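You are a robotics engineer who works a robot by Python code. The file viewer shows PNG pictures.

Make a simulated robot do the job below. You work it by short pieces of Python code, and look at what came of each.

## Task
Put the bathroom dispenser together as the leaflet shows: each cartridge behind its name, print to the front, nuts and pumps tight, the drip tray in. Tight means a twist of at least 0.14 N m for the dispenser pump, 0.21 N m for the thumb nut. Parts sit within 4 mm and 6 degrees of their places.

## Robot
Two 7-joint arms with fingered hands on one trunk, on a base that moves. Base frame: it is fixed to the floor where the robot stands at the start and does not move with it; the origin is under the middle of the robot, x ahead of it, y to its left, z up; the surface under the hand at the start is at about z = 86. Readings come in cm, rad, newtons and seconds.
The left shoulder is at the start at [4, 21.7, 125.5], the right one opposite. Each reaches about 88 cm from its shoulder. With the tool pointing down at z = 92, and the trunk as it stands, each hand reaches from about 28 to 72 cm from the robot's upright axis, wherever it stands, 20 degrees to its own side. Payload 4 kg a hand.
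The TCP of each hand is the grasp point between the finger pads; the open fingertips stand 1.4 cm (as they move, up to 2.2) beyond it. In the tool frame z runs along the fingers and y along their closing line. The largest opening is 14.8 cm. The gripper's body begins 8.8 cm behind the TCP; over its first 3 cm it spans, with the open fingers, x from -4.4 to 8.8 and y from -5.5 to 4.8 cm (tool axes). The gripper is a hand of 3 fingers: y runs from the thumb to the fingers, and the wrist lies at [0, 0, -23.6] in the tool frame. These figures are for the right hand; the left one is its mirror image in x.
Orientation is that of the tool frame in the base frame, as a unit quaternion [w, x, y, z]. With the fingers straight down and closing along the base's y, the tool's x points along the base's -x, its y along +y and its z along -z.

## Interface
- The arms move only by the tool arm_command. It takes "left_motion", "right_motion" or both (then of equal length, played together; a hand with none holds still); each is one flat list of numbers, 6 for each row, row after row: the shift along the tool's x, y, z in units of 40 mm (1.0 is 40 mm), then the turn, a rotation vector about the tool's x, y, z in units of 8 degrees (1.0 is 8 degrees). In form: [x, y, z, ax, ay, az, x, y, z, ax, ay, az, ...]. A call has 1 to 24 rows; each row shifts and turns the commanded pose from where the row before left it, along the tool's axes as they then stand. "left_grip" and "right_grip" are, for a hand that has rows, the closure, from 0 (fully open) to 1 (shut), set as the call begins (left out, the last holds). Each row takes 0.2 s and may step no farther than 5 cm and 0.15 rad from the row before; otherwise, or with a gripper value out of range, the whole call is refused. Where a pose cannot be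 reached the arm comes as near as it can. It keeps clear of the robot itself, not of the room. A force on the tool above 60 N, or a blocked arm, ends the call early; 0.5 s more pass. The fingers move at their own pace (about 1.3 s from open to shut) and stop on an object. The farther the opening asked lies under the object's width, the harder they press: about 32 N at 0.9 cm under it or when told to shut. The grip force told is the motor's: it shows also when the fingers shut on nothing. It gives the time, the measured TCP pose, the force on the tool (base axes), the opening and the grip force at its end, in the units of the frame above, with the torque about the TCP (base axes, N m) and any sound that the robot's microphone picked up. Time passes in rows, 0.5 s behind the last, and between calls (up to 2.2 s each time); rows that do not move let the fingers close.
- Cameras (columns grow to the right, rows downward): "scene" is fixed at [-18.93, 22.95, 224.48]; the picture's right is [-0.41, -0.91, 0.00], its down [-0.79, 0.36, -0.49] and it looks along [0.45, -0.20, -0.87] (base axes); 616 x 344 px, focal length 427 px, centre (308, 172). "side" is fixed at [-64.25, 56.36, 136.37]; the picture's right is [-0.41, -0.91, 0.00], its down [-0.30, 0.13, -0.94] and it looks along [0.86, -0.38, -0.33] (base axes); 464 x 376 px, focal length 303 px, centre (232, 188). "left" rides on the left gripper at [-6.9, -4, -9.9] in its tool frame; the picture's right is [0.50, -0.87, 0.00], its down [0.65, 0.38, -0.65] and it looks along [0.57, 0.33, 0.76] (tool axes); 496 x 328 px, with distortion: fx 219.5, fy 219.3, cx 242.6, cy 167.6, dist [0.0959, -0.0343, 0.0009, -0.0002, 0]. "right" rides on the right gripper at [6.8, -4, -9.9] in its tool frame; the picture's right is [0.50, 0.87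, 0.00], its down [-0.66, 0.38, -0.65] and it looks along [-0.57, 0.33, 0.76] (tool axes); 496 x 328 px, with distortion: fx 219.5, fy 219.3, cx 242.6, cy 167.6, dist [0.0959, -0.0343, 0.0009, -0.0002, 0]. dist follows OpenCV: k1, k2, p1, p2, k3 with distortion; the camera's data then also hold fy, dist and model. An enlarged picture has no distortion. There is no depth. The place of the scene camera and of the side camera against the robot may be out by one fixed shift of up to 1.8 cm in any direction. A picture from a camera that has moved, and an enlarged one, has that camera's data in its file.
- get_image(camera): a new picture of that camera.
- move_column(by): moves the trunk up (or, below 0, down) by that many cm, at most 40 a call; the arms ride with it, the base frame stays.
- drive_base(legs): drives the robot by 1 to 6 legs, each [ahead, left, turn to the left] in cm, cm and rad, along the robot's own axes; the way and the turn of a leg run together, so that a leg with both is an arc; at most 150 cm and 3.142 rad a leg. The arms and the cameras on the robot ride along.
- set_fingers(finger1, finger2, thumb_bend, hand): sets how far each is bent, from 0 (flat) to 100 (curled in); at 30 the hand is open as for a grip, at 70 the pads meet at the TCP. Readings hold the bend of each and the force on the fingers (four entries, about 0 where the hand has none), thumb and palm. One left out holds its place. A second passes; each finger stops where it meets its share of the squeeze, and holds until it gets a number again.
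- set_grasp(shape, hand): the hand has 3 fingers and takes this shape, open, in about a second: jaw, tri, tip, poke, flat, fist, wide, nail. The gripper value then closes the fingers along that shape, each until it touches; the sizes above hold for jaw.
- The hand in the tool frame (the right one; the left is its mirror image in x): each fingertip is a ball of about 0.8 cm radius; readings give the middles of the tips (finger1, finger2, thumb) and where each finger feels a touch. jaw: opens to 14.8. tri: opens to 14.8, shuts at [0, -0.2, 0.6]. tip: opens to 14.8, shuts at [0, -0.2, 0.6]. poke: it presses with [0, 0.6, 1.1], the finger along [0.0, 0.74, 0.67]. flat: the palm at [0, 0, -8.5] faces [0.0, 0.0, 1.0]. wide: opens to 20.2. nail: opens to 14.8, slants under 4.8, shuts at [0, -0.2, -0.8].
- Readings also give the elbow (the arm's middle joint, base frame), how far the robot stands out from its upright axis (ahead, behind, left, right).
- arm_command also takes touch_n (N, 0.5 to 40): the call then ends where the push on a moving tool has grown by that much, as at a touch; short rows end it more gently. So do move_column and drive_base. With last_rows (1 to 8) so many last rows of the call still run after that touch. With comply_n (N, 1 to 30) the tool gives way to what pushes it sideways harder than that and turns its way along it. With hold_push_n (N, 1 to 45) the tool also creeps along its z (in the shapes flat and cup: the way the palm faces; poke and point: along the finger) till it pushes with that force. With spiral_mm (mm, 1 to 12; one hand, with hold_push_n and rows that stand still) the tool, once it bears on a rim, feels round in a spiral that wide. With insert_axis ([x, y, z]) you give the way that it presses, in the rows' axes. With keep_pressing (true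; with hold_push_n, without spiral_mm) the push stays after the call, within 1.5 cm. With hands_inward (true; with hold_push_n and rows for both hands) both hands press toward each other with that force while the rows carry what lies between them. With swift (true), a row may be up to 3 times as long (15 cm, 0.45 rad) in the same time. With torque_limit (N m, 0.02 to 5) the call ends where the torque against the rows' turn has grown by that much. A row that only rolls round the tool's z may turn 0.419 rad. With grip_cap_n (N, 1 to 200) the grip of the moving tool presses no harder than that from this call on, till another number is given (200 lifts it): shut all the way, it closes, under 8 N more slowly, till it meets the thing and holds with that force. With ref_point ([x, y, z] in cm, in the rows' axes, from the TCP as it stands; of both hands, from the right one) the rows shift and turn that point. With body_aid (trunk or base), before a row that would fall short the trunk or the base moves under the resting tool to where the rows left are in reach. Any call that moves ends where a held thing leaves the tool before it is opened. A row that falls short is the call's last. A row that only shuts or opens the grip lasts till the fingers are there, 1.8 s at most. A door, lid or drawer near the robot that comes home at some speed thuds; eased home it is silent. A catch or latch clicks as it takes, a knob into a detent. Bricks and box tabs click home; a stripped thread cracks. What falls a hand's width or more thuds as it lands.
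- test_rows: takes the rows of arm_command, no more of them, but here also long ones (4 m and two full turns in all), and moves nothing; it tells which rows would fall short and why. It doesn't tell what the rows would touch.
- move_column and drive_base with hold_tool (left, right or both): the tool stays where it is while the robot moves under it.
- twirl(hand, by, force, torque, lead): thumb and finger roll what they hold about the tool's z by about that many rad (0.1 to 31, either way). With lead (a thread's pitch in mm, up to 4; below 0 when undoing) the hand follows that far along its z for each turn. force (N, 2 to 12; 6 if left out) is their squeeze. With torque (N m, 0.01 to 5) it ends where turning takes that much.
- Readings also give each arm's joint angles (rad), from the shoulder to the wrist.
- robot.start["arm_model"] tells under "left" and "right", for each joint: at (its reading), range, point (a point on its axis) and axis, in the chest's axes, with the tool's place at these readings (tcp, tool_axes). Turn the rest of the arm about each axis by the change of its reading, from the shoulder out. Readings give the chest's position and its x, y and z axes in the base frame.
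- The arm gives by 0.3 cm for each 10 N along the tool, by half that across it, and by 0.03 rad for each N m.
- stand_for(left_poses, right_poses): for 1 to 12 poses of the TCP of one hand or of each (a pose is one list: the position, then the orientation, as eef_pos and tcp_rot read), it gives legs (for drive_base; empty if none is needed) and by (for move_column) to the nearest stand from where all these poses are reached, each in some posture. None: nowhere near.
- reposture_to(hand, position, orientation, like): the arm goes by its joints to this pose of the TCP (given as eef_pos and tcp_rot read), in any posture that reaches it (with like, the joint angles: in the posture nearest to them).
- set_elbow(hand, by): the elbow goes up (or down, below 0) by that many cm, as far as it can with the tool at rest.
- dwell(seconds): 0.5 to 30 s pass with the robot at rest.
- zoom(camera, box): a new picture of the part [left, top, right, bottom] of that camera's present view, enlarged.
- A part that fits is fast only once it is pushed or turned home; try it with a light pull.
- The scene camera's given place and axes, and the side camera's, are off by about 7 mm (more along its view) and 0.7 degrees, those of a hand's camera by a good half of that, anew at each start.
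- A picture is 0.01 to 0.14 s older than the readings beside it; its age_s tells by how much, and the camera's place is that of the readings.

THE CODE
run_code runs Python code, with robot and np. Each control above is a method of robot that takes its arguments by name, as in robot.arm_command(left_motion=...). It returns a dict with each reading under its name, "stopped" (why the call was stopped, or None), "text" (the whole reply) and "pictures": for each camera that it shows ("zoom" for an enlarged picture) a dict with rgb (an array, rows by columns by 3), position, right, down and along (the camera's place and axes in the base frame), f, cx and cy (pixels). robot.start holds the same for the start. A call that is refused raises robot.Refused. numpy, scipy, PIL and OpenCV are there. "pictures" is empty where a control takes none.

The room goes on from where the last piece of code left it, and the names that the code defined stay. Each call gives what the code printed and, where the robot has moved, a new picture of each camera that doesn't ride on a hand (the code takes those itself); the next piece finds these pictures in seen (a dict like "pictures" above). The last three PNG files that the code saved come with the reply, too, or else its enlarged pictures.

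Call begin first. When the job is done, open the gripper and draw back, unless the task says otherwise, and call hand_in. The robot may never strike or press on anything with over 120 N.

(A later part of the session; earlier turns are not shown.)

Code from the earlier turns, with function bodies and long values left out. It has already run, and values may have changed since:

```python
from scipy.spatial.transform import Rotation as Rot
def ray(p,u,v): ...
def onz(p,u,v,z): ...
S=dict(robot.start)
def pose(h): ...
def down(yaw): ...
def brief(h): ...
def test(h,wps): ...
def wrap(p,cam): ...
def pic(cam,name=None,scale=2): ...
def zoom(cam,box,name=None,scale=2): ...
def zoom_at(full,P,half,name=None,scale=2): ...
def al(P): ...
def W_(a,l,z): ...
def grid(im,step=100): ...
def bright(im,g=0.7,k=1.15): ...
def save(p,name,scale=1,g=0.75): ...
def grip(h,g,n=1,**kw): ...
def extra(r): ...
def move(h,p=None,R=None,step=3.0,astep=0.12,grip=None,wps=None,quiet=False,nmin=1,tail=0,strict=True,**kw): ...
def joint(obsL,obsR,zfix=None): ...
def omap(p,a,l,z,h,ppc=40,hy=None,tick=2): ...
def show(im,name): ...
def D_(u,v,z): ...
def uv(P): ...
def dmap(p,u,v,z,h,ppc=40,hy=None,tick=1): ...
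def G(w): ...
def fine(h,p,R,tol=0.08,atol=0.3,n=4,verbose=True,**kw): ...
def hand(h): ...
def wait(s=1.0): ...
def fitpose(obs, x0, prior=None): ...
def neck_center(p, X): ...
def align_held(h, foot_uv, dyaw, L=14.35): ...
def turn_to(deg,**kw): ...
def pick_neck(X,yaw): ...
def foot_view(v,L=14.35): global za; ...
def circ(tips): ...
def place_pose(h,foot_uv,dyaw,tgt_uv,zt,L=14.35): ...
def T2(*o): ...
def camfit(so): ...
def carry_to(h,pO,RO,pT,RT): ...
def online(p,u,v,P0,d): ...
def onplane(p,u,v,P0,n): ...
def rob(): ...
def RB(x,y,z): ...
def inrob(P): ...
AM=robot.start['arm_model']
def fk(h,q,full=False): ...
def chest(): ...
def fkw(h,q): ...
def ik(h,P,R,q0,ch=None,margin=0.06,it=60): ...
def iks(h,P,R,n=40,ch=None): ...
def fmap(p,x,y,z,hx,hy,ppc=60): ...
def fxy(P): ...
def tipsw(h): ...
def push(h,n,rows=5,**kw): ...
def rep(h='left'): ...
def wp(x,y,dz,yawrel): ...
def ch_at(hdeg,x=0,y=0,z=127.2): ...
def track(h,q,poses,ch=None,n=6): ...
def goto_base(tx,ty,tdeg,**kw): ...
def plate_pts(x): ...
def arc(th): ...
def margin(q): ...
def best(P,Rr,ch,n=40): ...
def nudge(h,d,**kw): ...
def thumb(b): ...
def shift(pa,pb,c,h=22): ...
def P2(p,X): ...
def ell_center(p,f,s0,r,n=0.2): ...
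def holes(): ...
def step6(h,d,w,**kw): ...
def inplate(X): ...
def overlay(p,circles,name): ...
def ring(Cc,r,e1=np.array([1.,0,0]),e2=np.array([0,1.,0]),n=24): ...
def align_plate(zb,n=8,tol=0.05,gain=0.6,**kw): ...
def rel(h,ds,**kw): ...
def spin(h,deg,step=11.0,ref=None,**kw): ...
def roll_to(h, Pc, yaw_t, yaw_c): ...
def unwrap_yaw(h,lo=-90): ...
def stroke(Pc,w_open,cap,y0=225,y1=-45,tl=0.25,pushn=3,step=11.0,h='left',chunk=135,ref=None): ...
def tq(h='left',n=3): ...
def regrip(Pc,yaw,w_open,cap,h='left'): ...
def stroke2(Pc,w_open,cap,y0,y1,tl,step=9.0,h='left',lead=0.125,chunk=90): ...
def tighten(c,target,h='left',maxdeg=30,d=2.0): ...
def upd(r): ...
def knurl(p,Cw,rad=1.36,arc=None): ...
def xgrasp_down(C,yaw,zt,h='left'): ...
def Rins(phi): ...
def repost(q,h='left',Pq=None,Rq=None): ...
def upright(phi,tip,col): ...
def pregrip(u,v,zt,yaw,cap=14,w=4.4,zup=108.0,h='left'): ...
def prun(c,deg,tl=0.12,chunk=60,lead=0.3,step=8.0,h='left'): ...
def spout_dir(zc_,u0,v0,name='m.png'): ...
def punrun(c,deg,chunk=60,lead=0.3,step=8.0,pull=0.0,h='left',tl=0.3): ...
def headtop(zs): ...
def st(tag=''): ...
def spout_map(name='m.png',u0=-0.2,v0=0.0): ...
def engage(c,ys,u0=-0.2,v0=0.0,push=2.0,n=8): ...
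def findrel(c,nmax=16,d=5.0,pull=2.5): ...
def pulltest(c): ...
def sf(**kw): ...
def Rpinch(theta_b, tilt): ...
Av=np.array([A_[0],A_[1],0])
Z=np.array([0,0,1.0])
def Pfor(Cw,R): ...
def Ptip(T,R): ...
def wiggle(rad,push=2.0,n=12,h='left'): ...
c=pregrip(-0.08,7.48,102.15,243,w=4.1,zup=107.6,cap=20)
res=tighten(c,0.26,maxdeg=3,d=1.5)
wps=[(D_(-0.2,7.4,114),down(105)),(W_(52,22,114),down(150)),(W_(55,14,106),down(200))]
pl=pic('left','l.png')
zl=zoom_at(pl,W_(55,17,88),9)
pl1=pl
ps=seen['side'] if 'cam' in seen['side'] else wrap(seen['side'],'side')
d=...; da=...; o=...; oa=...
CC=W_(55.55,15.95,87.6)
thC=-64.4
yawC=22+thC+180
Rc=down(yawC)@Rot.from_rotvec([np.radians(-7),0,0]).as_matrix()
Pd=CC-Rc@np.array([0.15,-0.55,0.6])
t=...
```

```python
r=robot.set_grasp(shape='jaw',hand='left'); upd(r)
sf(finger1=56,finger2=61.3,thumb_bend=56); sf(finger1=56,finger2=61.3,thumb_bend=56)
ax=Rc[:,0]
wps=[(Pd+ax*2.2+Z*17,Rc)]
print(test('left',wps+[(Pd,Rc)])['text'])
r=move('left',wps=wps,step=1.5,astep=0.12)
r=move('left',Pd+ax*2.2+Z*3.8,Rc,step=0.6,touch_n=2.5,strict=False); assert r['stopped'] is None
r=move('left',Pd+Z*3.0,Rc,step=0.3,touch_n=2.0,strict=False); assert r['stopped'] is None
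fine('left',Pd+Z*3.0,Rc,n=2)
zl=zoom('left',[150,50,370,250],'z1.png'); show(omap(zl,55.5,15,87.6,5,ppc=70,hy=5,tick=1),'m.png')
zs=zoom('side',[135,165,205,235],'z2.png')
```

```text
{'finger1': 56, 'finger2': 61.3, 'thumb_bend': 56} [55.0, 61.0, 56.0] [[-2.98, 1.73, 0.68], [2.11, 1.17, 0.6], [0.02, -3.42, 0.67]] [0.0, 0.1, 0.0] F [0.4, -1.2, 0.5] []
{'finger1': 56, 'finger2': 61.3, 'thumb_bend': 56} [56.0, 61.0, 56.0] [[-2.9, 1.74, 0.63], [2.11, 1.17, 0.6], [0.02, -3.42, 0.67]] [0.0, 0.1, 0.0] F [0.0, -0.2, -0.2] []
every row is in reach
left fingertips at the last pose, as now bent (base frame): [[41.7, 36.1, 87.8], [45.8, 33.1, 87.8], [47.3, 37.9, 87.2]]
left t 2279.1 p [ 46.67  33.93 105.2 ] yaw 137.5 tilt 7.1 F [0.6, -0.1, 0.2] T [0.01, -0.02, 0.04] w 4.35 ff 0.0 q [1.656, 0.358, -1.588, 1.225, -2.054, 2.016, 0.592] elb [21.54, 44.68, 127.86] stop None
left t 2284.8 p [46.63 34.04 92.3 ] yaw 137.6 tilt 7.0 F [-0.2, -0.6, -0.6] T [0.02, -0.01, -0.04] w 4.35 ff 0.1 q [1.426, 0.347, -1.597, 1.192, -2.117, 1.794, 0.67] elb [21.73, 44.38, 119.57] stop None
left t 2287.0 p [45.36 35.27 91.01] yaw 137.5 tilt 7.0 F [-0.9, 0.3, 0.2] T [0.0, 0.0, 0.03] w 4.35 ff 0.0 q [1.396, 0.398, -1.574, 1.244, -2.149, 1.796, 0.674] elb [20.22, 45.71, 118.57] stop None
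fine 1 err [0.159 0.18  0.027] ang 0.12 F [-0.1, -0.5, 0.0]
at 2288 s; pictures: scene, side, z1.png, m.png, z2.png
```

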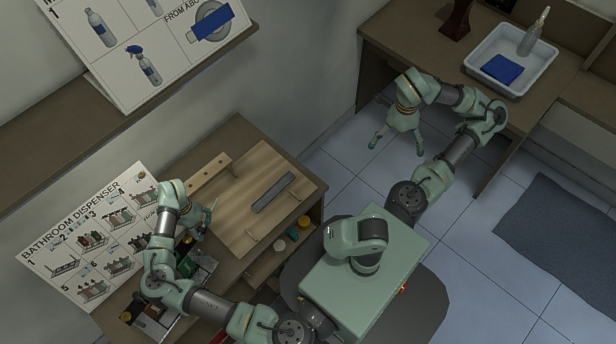

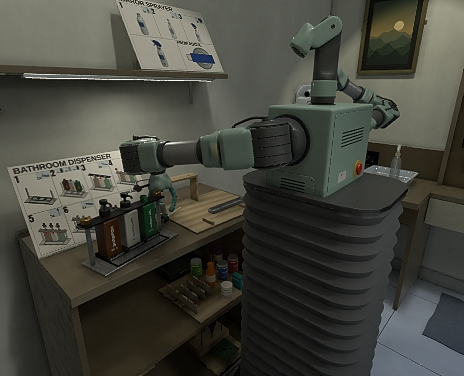

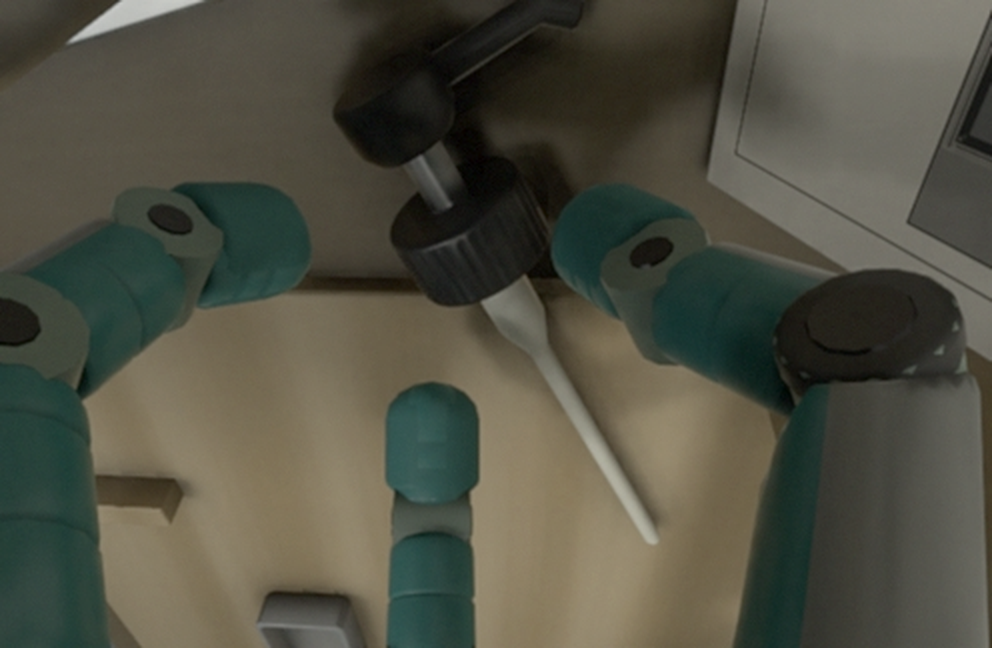

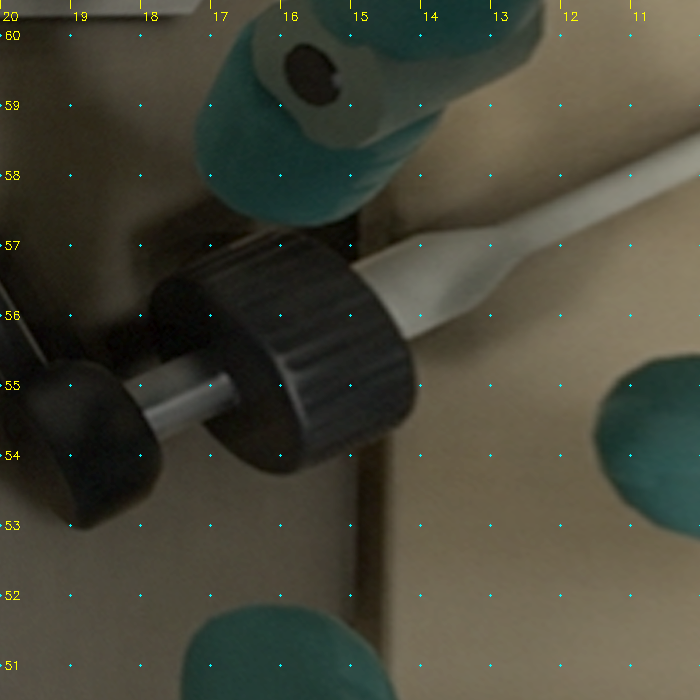

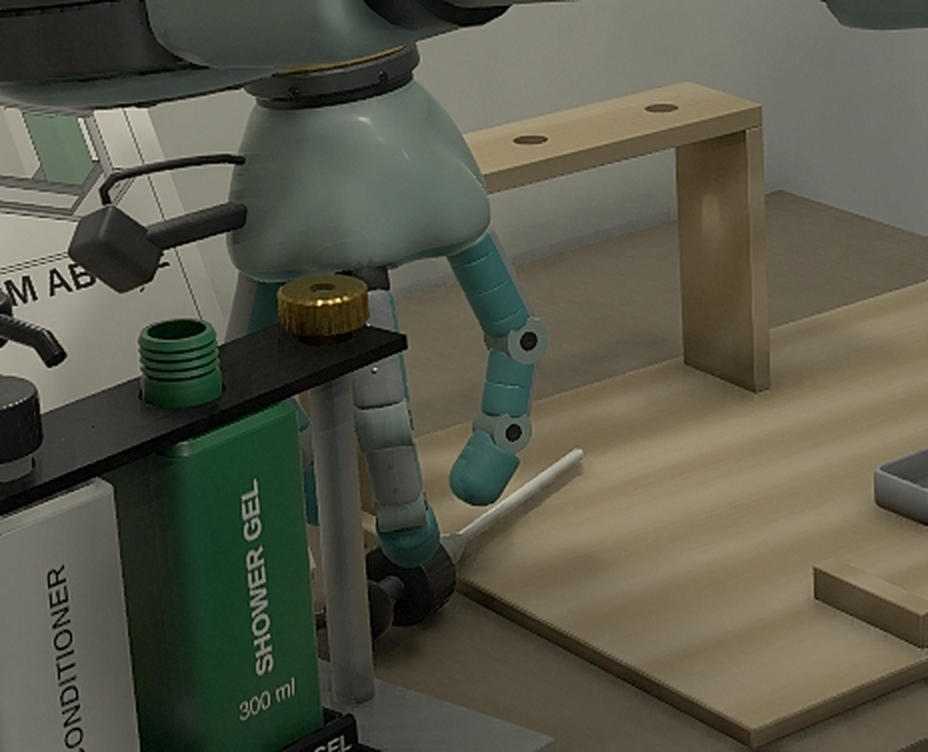

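```python
CC=W_(55.5,15.95,87.6); Pd=CC-Rc@np.array([0.15,-0.55,0.6])+Z*0.05
r=move('left',Pd,Rc,step=0.25,touch_n=2.0,strict=False)
print([np.round(al(t),2) for t in tipsw('left')],S['left_finger forces'])
P,R=pose('left'); print('collar in tool',np.round(R.T@(CC-P),2))
zl=zoom('left',[150,70,370,270],'z1.png')
zs=zoom('side',[135,165,205,235],'z2.png')
```

```text
left t 2291.5 p [45.   35.42 88.37] yaw 137.9 tilt 6.7 F [-0.3, 0.3, 0.0] T [-0.01, 0.0, -0.03] w 4.35 ff 0.1 q [1.349, 0.391, -1.58, 1.223, -2.164, 1.749, 0.689] elb [20.21, 45.46, 116.72] stop None
[array([52.11, 17.81, 87.96]), array([54.8 , 13.55, 87.9 ]), array([57.98, 17.42, 87.3 ])] [0.0, 0.3, 0.0, 0.0, 0.0, 0.0]
collar in tool [ 0.25 -0.53  0.71]
at 2292 s; pictures: scene, side, z1.png, z2.png
```

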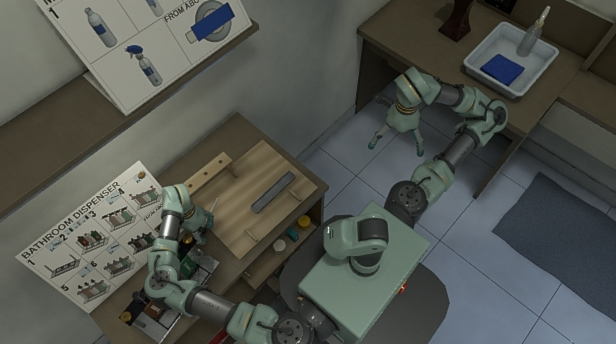

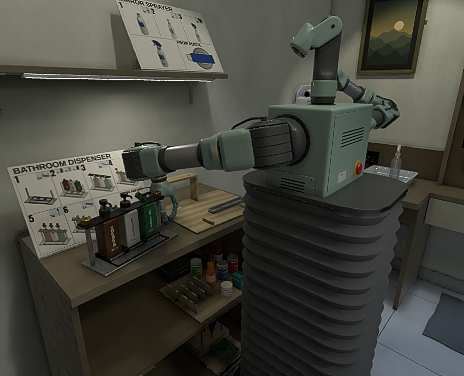

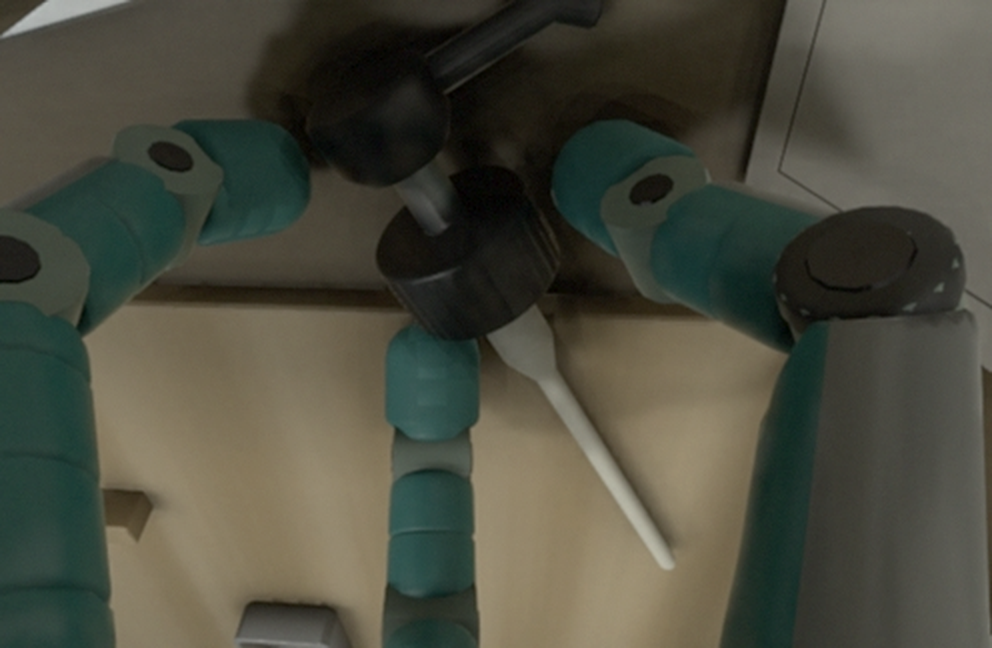

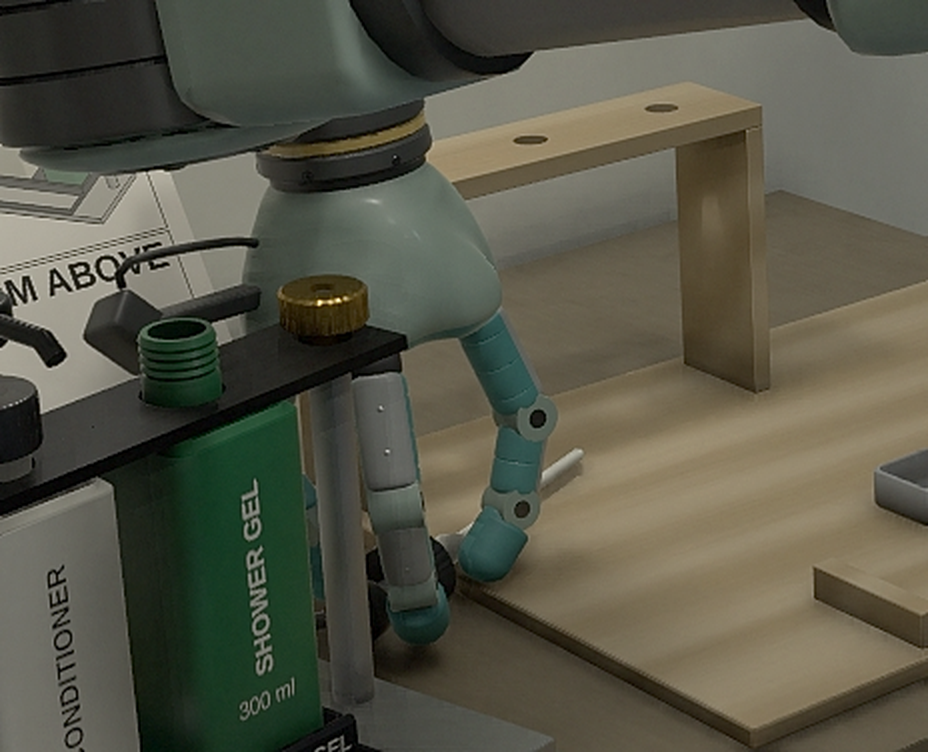

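```python
P,R=pose('left'); f2=np.array(S['left_fingertips'][1]); F2=P+R@f2
Rc2=down(yawC)@Rot.from_rotvec([np.radians(-11),0,0]).as_matrix()
yh=down(yawC)[:,1]
P2_=F2-yh*0.45+down(yawC)[:,0]*0.05-Rc2@f2+Z*0.02
r=move('left',P2_,Rc2,step=0.15,astep=0.015,touch_n=2.5,strict=False,tail=1)
print([np.round(al(t),2) for t in tipsw('left')],S['left_finger forces'])
for b in (59,61,62.5,64,65):
    thumb(b)
    if S['left_finger forces'][4]>9: break
zl=zoom('left',[150,70,370,270],'z1.png')
```

```text
left t 2293.1 p [45.34 35.55 88.17] yaw 137.5 tilt 10.9 F [-0.1, -0.2, 0.7] T [-0.04, 0.03, 0.01] w 4.35 ff 0.1 q [1.351, 0.356, -1.581, 1.096, -2.098, 1.784, 0.565] elb [21.2, 44.64, 116.93] stop None
[array([52.46, 17.81, 87.88]), array([55.12, 13.53, 87.81]), array([58.28, 17.35, 86.86])] [0.0, 0.2, 0.0, 0.0, 0.1, 0.0]
59 bend [56.0, 61.0, 59.0] ff [0.0, 0.2, 0.0, 0.0, 0.1, 0.0] tips [[-2.9, 1.74, 0.63], [2.11, 1.17, 0.6], [-0.01, -2.73, 0.56]] touch [None, [2.26, 0.78, 1.44], None] F [-0.3, 0.5, -0.2] z 88.16
61 bend [56.0, 61.0, 60.0] ff [0.0, 0.0, 0.0, 0.1, 0.1, 0.0] tips [[-2.9, 1.74, 0.63], [2.24, 1.19, 0.48], [0.02, -2.54, 0.45]] touch None F [-0.2, -0.4, 0.2] z 88.13
62.5 bend [56.0, 61.0, 59.0] ff [0.7, 1.5, 0.0, 0.1, 1.8, 0.0] tips [[-2.98, 1.55, 0.58], [2.1, 1.23, 0.57], [0.04, -2.29, 0.32]] touch [[-2.93, 0.94, 0.63], [2.1, 0.64, 0.89], [-0.04, -1.68, 0.47]] F [-0.5, 0.7, -0.4] z 88.18
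64 bend [56.0, 60.0, 66.0] ff [2.5, 3.0, 0.0, 0.0, 5.1, 0.1] tips [[-3.01, 1.6, 0.55], [2.27, 1.43, 0.55], [0.01, -2.07, 0.95]] touch [[-2.94, 1.16, 0.49], [2.15, 0.78, 0.71], [-0.02, -1.55, 0.9]] F [0.9, 0.7, 1.9] z 88.22
65 bend [55.0, 60.0, 67.0] ff [1.3, 3.0, 0.0, 0.1, 2.6, 0.0] tips [[-2.93, 1.81, 0.62], [2.06, 1.57, 0.71], [0.01, -2.07, 0.95]] touch [[-2.95, 1.07, 0.58], [2.18, 1.13, 1.21], [0.06, -1.32, 0.81]] F [-1.0, -0.1, 1.5] z 88.21
at 2299 s; pictures: scene, side, z1.png
```

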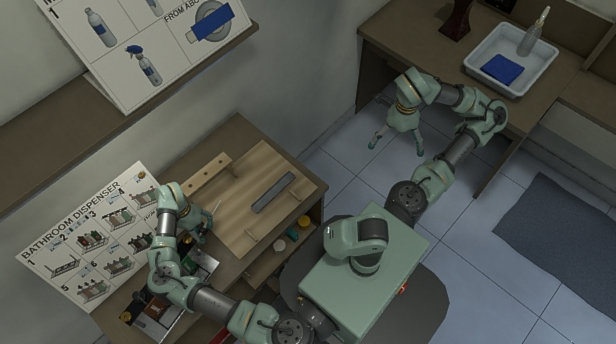

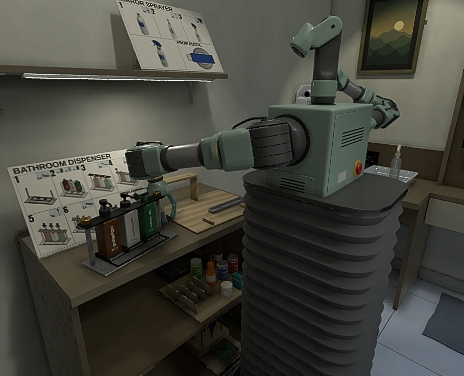

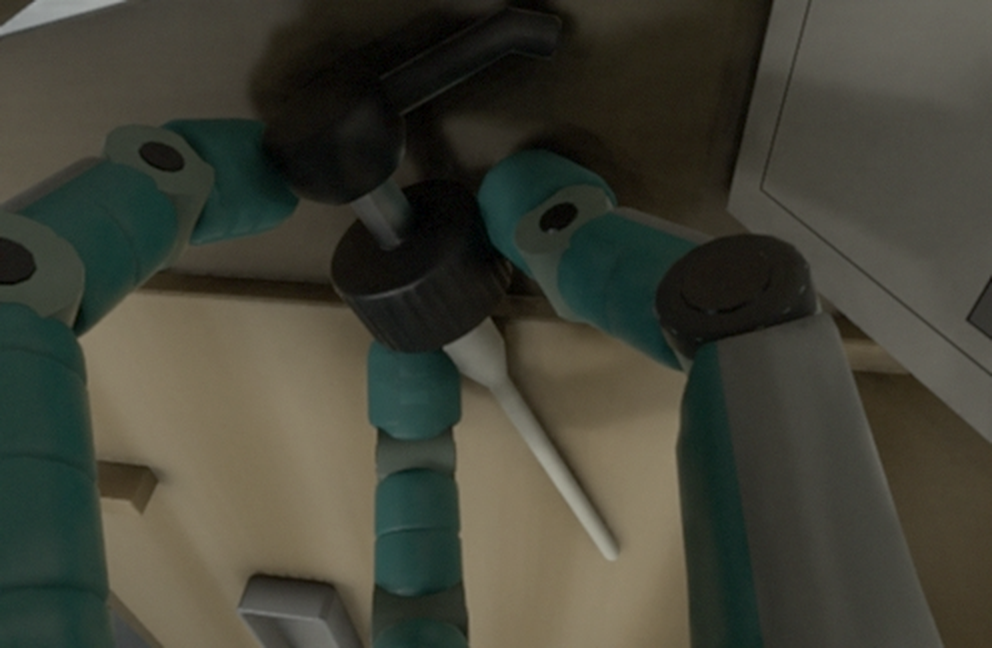

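```python
r=rel('left',[Z*0.1]*5); wait(2.0)
print(S['left_finger forces'],S['left_fingertips'],r.get('left_touch'),S['left_mean force'])
zl=zoom('left',[150,70,370,270],'z1.png'); zs=zoom('side',[135,165,205,235],'z2.png')
```

```text
rel stopped in row 4 (left hand): the held thing left the tool; the commanded pose is now the measured one None
[3.7, 2.9, 0.0, 0.1, 4.7, 0.0] [[-2.7, 1.65, 0.62], [2.32, 1.09, 0.51], [0.0, -2.2, 1.09]] [[-2.96, 1.25, 0.83], [2.12, 0.67, 0.79], [0.04, -1.43, 0.97]] [-0.37, -0.23, 2.05]
at 2302 s; pictures: scene, side, z1.png, z2.png
```

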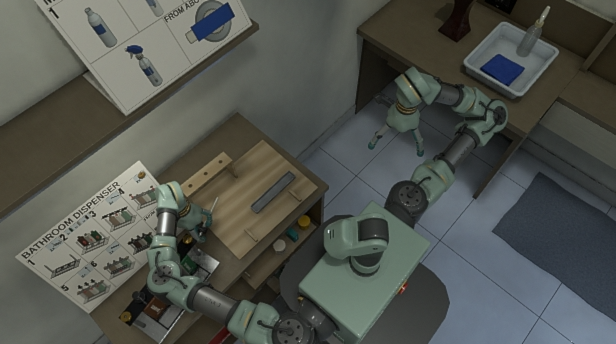

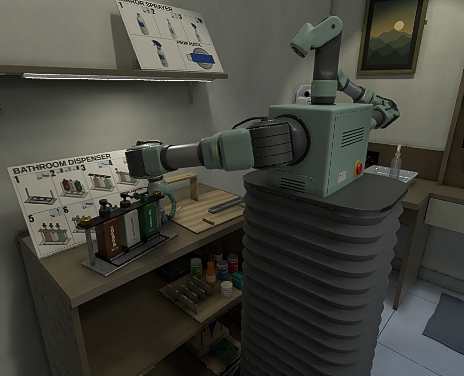

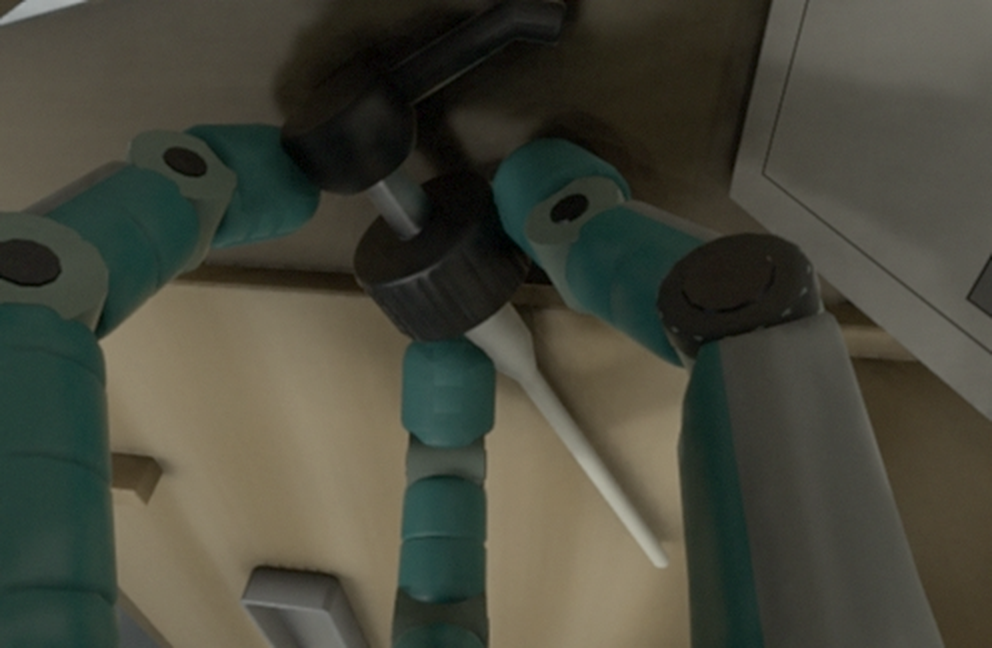

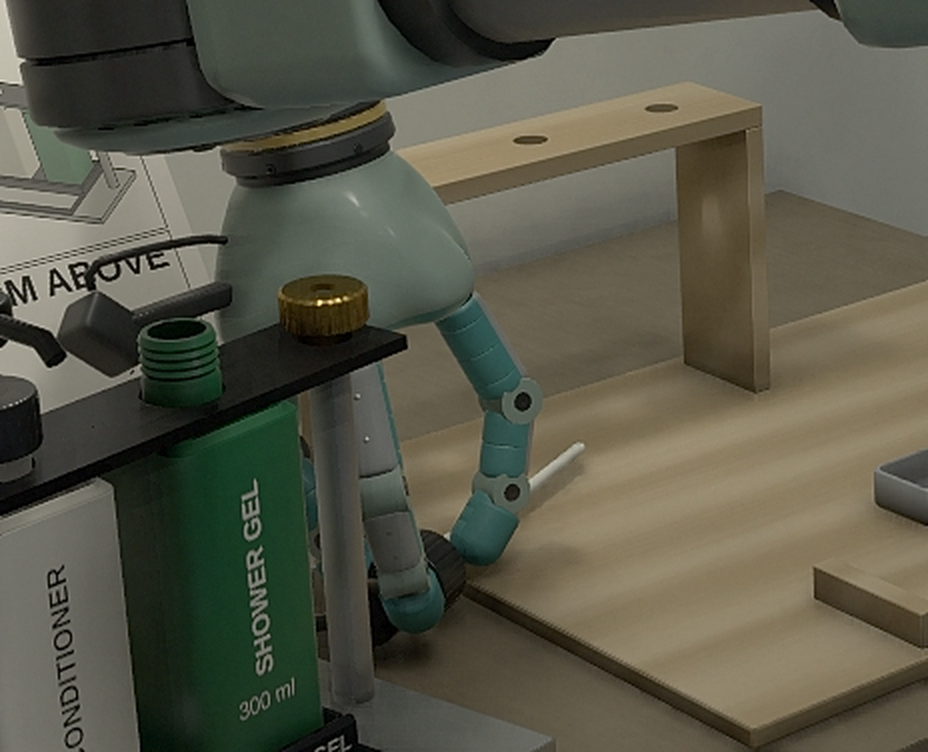

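```python
thumb(60); thumb(56.5)
P,R=pose('left'); f2=np.array(S['left_fingertips'][1]); F2=P+R@f2; print(al(F2))
zl=zoom('left',[150,70,370,270],'z1.png'); show(omap(zl,55.5,15,87.6,5,ppc=70,hy=5,tick=1),'m.png')
print([np.round(al(t),2) for t in tipsw('left')],S['left_finger forces'])
```

```text
60 bend [56.0, 61.0, 60.0] ff [0.0, 0.0, 0.0, 0.1, 0.0, 0.0] tips [[-3.1, 1.71, 0.56], [2.1, 1.33, 0.54], [-0.03, -2.97, 0.72]] touch None F [0.1, -0.1, -0.4] z 88.31
56.5 bend [56.0, 61.0, 56.0] ff [0.0, 0.0, 0.0, 0.0, 0.1, 0.0] tips [[-3.1, 1.71, 0.56], [2.1, 1.33, 0.54], [-0.05, -3.39, 0.52]] touch None F [0.1, 0.0, 0.9] z 88.31
[54.996 13.493 88.034]
[array([52.42, 18.02, 88.08]), array([55.  , 13.49, 88.03]), array([58.26, 17.43, 87.16])] [0.0, 0.0, 0.0, 0.0, 0.1, 0.0]
at 2304 s; pictures: scene, side, z1.png, m.png
```

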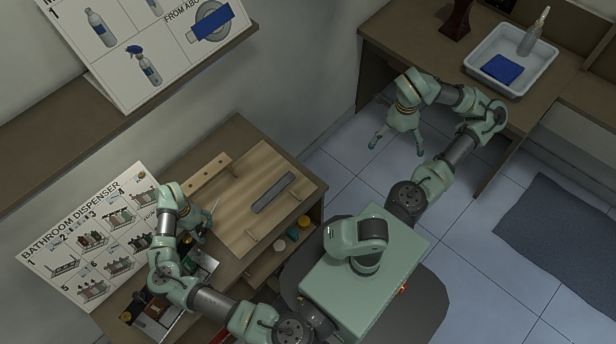

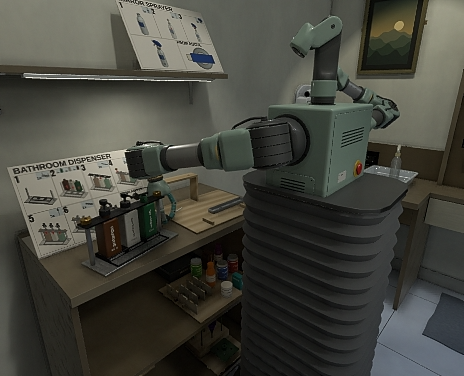

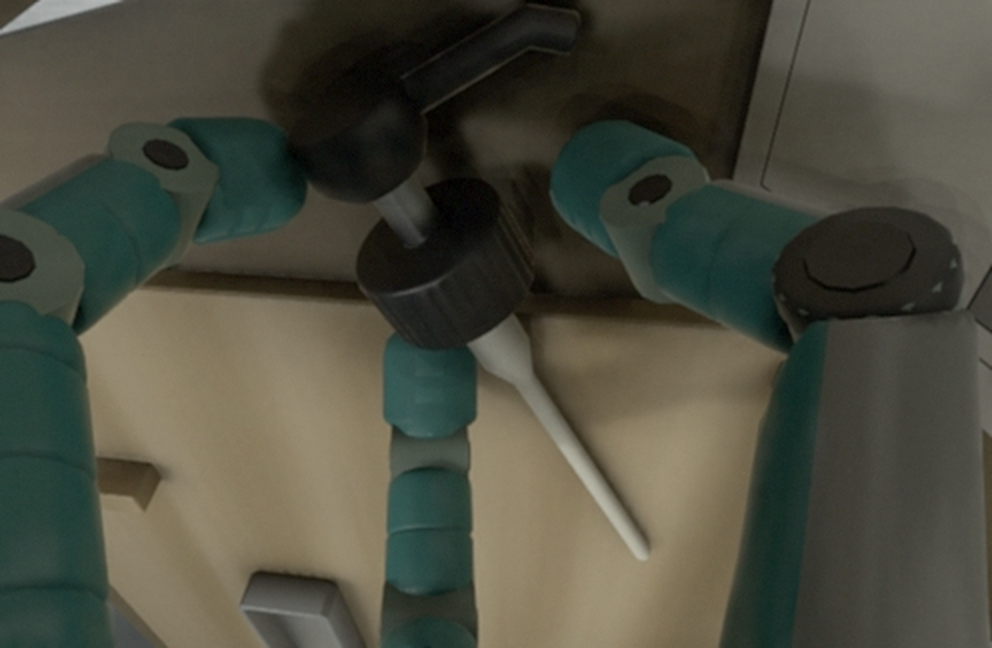

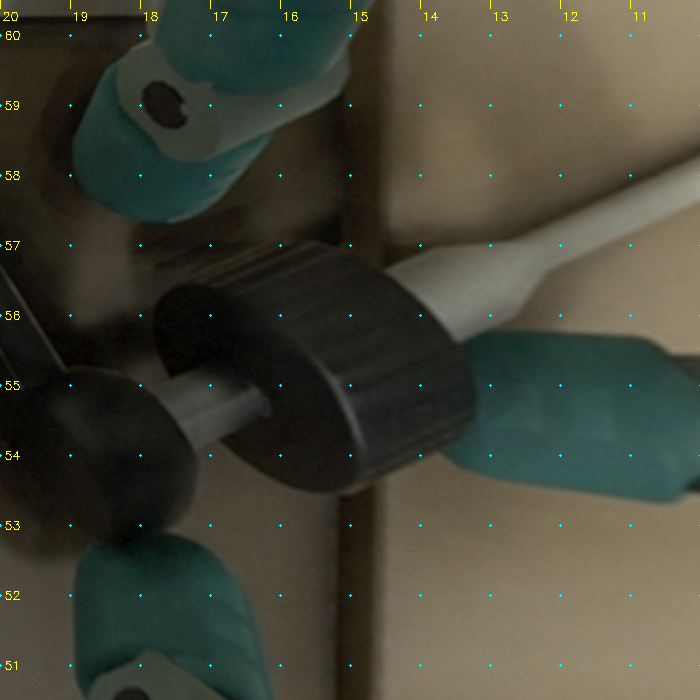

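```python
CC=W_(55.3,15.6,87.6)
f2=np.array([2.11,1.25,0.58]); P2_=CC-Rc@np.array([0.15,-0.2,0.6]); P2_[2]+=87.86-(P2_+Rc@f2)[2]
r=move('left',P2_,Rc,step=0.15,astep=0.015,touch_n=2.5,strict=False,tail=1)
fine('left',P2_,Rc,n=2,tol=0.15)
print([np.round(al(t),2) for t in tipsw('left')],S['left_finger forces'])
for b in (59,61,62.5,64,65):
    thumb(b)
    if S['left_finger forces'][4]>9: break
zl=zoom('left',[150,70,370,270],'z1.png')
```

```text
left t 2305.8 p [45.2  35.23 88.56] yaw 137.6 tilt 7.0 F [-0.1, -0.2, 0.2] T [-0.01, 0.01, 0.0] w 4.41 ff 0.1 q [1.354, 0.384, -1.581, 1.211, -2.155, 1.751, 0.675] elb [20.14, 45.11, 116.93] stop None
fine 1 err [ 0.076 -0.108 -0.023] ang 0.11 F [-1.4, 0.3, 2.3]
[array([52.22, 17.59, 87.92]), array([54.96, 13.12, 87.91]), array([58.11, 17.03, 87.33])] [0.1, 2.2, 0.0, 0.0, 0.1, 0.0]
59 bend [56.0, 60.0, 59.0] ff [0.1, 4.7, 0.0, 0.1, 0.0, 0.0] tips [[-3.1, 1.71, 0.56], [2.19, 1.27, 0.68], [0.05, -2.96, 0.53]] touch [None, [2.43, 0.76, 1.54], None] F [1.4, -0.8, 5.0] z 88.28
61 bend [56.0, 65.0, 61.0] ff [0.0, 0.3, 0.1, 0.0, 0.2, 0.0] tips [[-3.1, 1.71, 0.56], [0.99, 1.54, 0.66], [0.03, -2.48, 0.65]] touch [None, [0.82, 0.96, 0.48], None] F [0.3, 0.8, 0.8] z 88.1
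62.5 bend [56.0, 64.0, 62.0] ff [0.0, 0.2, 0.0, 0.1, 0.1, 0.0] tips [[-2.87, 1.69, 0.64], [0.55, 2.32, 0.74], [-0.03, -2.33, 0.52]] touch None F [-0.8, 1.3, 0.3] z 88.11
64 bend [56.0, 65.0, 64.0] ff [0.0, 0.1, 0.1, 0.0, 0.0, 0.2] tips [[-2.87, 1.69, 0.64], [0.61, 2.32, 0.52], [0.03, -1.89, 0.59]] touch None F [0.5, 0.1, 0.2] z 88.13
65 bend [56.0, 65.0, 65.0] ff [0.0, 0.2, 0.0, 0.1, 0.2, 0.0] tips [[-2.87, 1.69, 0.64], [0.61, 2.32, 0.52], [-0.05, -1.84, 0.58]] touch None F [-0.1, -0.1, 0.4] z 88.13
at 2313 s; pictures: scene, side, z1.png
```

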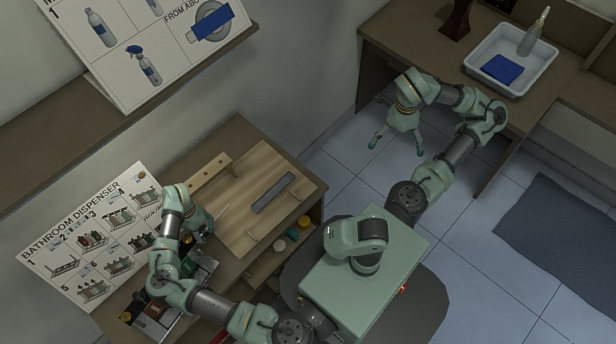

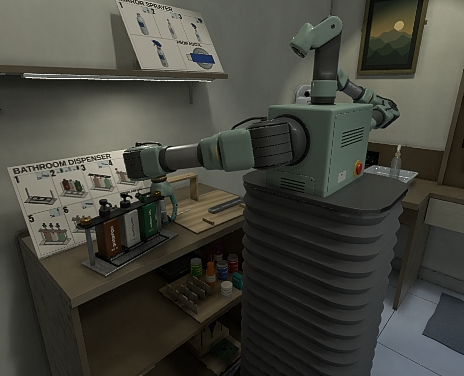

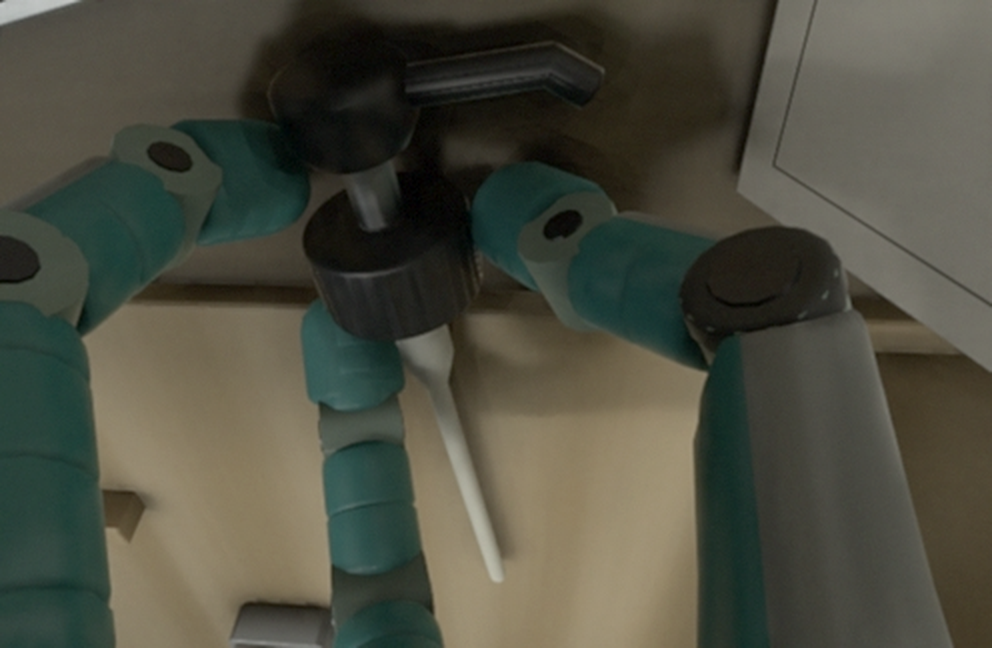

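```python
thumb(58); thumb(55)
r=rel('left',[Z*0.3]*11,touch_n=4); brief('left'); print(S['left_fingertips'],S['left_finger forces'])
zl=zoom('left',[130,40,390,280],'z1.png'); show(omap(zl,55,13,87.6,8,ppc=55,hy=6,tick=1),'m.png')
zs=zoom('side',[135,165,205,235],'z2.png')
```

```text
58 bend [56.0, 65.0, 57.0] ff [0.0, 0.1, 0.0, 0.0, 0.1, 0.0] tips [[-2.87, 1.69, 0.64], [0.61, 2.32, 0.52], [0.05, -3.2, 0.56]] touch None F [-0.6, -0.2, -0.2] z 88.13
55 bend [56.0, 65.0, 55.0] ff [0.0, 0.0, 0.0, 0.0, 0.0, 0.0] tips [[-2.87, 1.69, 0.64], [0.61, 2.32, 0.52], [0.0, -3.52, 0.6]] touch None F [0.1, 0.3, 0.7] z 88.13
rel None None
left t 2317.6 p [45.22 35.   91.45] yaw 137.6 tilt 6.9 F [-0.1, -0.3, 0.4] T [0.01, -0.01, -0.03] w 4.5 ff 0.0 q [1.407, 0.396, -1.583, 1.253, -2.14, 1.798, 0.682] elb [20.2, 45.84, 118.71] stop None
[[-2.87, 1.69, 0.64], [0.61, 2.32, 0.52], [0.0, -3.52, 0.6]] [0.0, 0.1, 0.0, 0.1, 0.1, 0.1]
at 2318 s; pictures: scene, side, z1.png, m.png, z2.png
```

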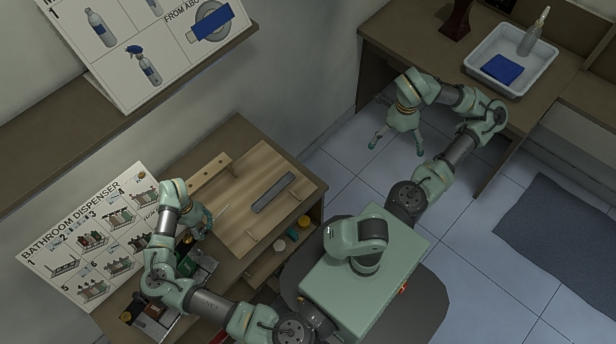

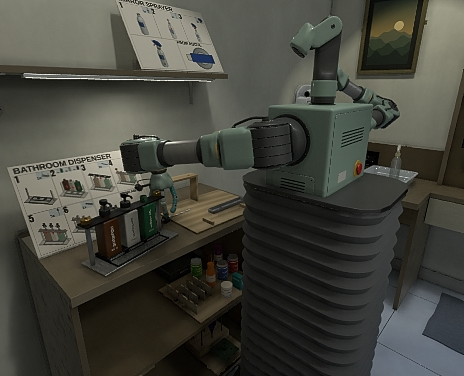

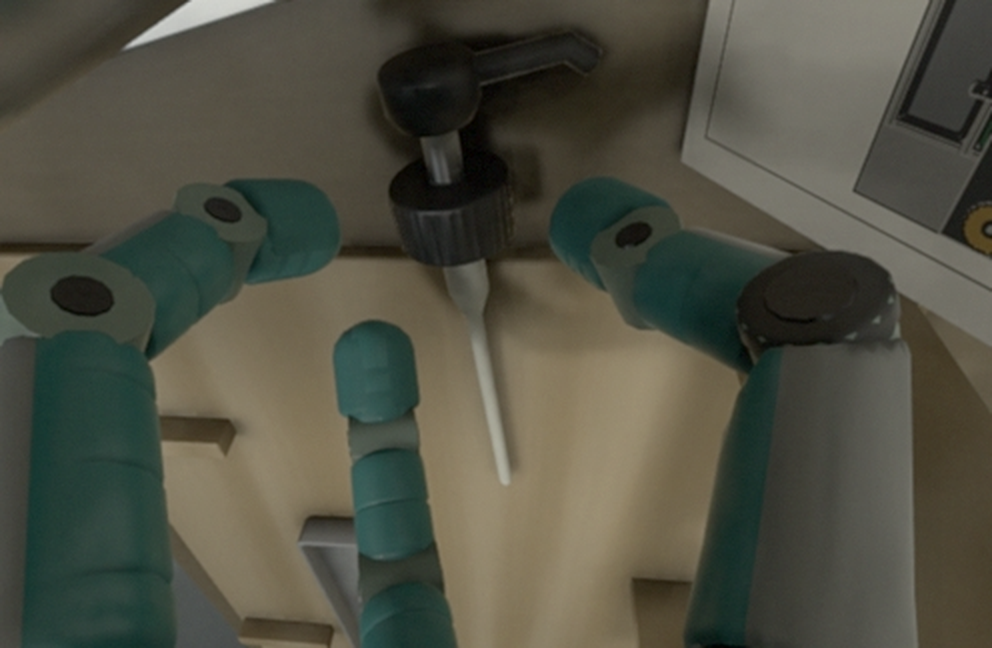

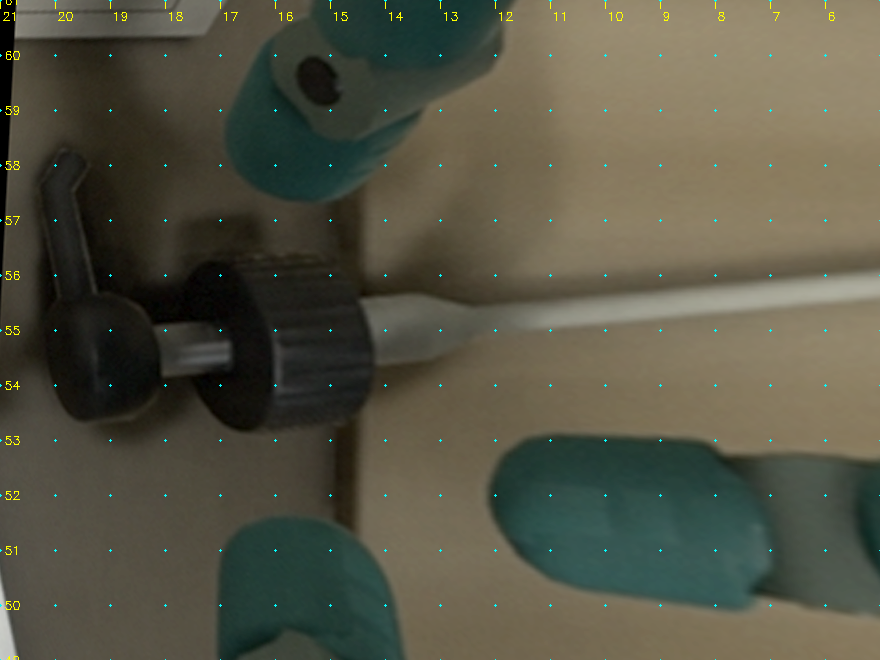

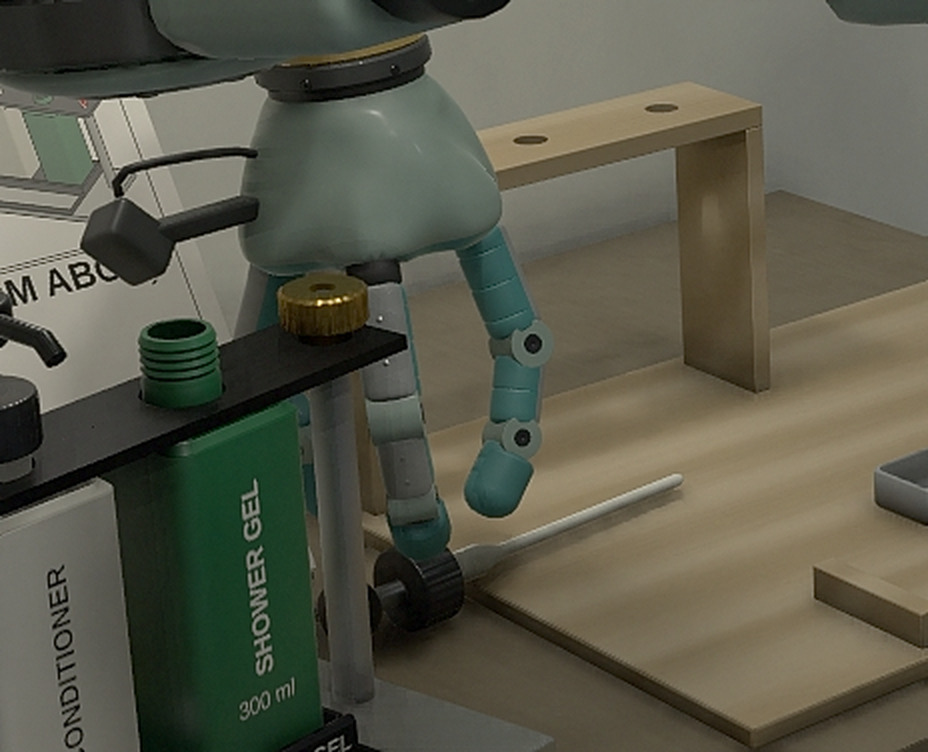

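```python
P,R=pose('left')
r=move('left',P+ax*2.5+Z*1.0,R,step=0.4,touch_n=3,strict=False); assert r['stopped'] is None
r=move('left',P+ax*2.5+Z*14,R,step=0.8,touch_n=3,strict=False); assert r['stopped'] is None
r=move('left',W_(53,8,107),down(150),step=1.5)
r=robot.set_grasp(shape='jaw',hand='left'); upd(r); print(S['left_fingertips'])
sf(finger1=45,finger2=45,thumb_bend=45); sf(thumb_bend=75); sf(thumb_bend=100); sf(thumb_bend=100); sf(finger1=56,finger2=56)
CC=W_(54.8,15.9,87.65); Rq=Rpinch(-85,-22); Pp=CC-Rq@np.array([0,1.1,0.6])
for t in ([-3.0,1.75,0.6],[3.0,1.75,0.6],[-5.8,3.3,-3.3],[5.8,3.3,-3.3],[0,0,-9.5],[0,-4.8,-9.5],[-7.5,-4.4,-10.4],[0,0,-23.6]): print(t,np.round(al(Pp+Rq@np.array(t)),2))
wps=[(W_(53,8,106),down(207)),(Pp-Rq[:,2]*14,Rq)]
print(test('left',wps+[(Pp,Rq)])['text'])
```

```text
left t 2319.5 p [47.13 33.49 92.59] yaw 137.6 tilt 7.1 F [-0.1, 0.5, -0.1] T [-0.03, 0.05, 0.01] w 4.5 ff 0.1 q [1.429, 0.328, -1.587, 1.175, -2.128, 1.815, 0.663] elb [22.18, 43.96, 119.31] stop None
left t 2325.2 p [ 47.06  33.35 105.29] yaw 137.6 tilt 6.8 F [0.1, -0.4, -0.3] T [0.0, 0.01, 0.04] w 4.5 ff 0.1 q [1.663, 0.346, -1.592, 1.225, -2.046, 2.005, 0.611] elb [21.44, 44.44, 127.5] stop None
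left t 2326.7 p [ 45.87  27.2  106.97] yaw 149.9 tilt 0.3 F [0.0, 1.0, -0.2] T [0.0, 0.02, -0.02] w 4.5 ff 0.1 q [1.679, 0.305, -1.538, 1.468, -2.152, 2.019, 1.1] elb [22.94, 43.44, 128.29] stop None
[[-6.58, 3.74, 0.79], [6.47, 3.77, 0.64], [0.0, -7.83, 0.74]]
{'finger1': 45, 'finger2': 45, 'thumb_bend': 45} [45.0, 45.0, 44.0] [[-4.7, 2.72, 0.63], [4.67, 2.63, 0.58], [0.01, -5.37, 0.54]] [0.0, 0.1, 0.0] F [0.5, 0.3, 0.3] []
{'thumb_bend': 75} [45.0, 45.0, 74.0] [[-4.7, 2.72, 0.63], [4.67, 2.63, 0.58], [-0.03, -0.01, 0.13]] [0.1, 0.0, 0.1] F [0.2, -0.8, 0.0] []
{'thumb_bend': 100} [45.0, 45.0, 100.0] [[-4.7, 2.72, 0.63], [4.67, 2.63, 0.58], [0.06, 2.81, -4.02]] [0.0, 0.1, 0.1] F [-0.3, 0.8, -0.1] []
{'thumb_bend': 100} [45.0, 45.0, 100.0] [[-4.7, 2.72, 0.63], [4.67, 2.63, 0.58], [0.04, 2.8, -3.96]] [0.1, 0.1, 0.1] F [0.3, 0.1, 0.6] []
{'finger1': 56, 'finger2': 56} [56.0, 56.0, 99.0] [[-2.94, 1.68, 0.6], [2.98, 1.68, 0.56], [0.04, 2.81, -3.81]] [0.0, 0.0, 0.0] F [-0.2, 0.5, -0.4] []
[-3.0, 1.75, 0.6] [51.86 15.04 87.41]
[3.0, 1.75, 0.6] [57.84 15.56 87.41]
[-5.8, 3.3, -3.3] [49.33 11.91 90.44]
[5.8, 3.3, -3.3] [60.88 12.92 90.44]
[0, 0, -9.5] [55.04 13.15 97.43]
[0, -4.8, -9.5] [54.65 17.58 99.22]
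[-7.5, -4.4, -10.4] [47.24 16.22 99.91]
[0, 0, -23.6] [ 55.5    7.89 110.5 ]
every row is in reach
left fingertips at the last pose, as now bent (base frame): [[42.6, 33.3, 87.4], [48.0, 36.1, 87.5], [46.5, 32.3, 91.1]]
at 2333 s; pictures: scene, side
```

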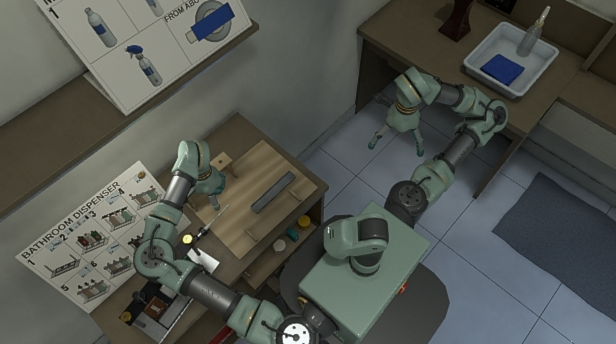

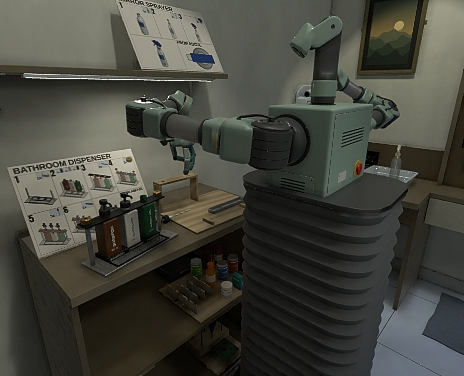

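```python
Rq=Rpinch(-85,-17); Pp=CC-Rq@np.array([0,1.1,0.6])
wps=[(W_(53,8,106),down(207)),(Pp-Rq[:,2]*16-Av*1.2,Rq)]
r=move('left',wps=wps,step=1.5)
r=move('left',Pp-Rq[:,2]*5-Av*1.0,Rq,step=0.6,touch_n=2.5,strict=False); assert r['stopped'] is None
r=move('left',Pp-Rq[:,2]*3.2,Rq,step=0.3,touch_n=2.0,strict=False); assert r['stopped'] is None
fine('left',Pp-Rq[:,2]*3.2,Rq,n=2)
zl=zoom('left',[130,40,390,280],'z1.png'); show(omap(zl,55,15,87.6,5,ppc=70,hy=5,tick=1),'m.png')
zs=zoom('side',[135,165,205,235],'z2.png')
```

```text
left t 2336.5 p [ 45.63  31.33 103.91] yaw -152.9 tilt 16.6 F [-0.7, -0.1, 0.0] T [0.0, -0.03, 0.0] w 3.95 ff 0.0 q [1.662, 0.215, -1.648, 1.346, -2.409, 2.255, 1.909] elb [24.68, 40.51, 127.26] stop None
left t 2341.4 p [44.05 34.34 93.3 ] yaw -152.7 tilt 17.2 F [-0.8, -0.5, -0.7] T [-0.01, 0.04, 0.03] w 3.95 ff 0.1 q [1.466, 0.284, -1.669, 1.374, -2.487, 2.096, 1.991] elb [23.22, 42.53, 120.43] stop None
left t 2343.2 p [44.85 35.32 91.68] yaw -152.7 tilt 17.2 F [-0.5, -0.1, -0.5] T [-0.02, -0.01, 0.0] w 3.95 ff 0.1 q [1.436, 0.271, -1.672, 1.306, -2.492, 2.054, 1.967] elb [23.46, 42.2, 118.94] stop None
fine 1 err [-0.05   0.012  0.014] ang 0.46 F [-0.7, 0.1, 0.1]
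at 2345 s; pictures: scene, side, z1.png, m.png, z2.png
```

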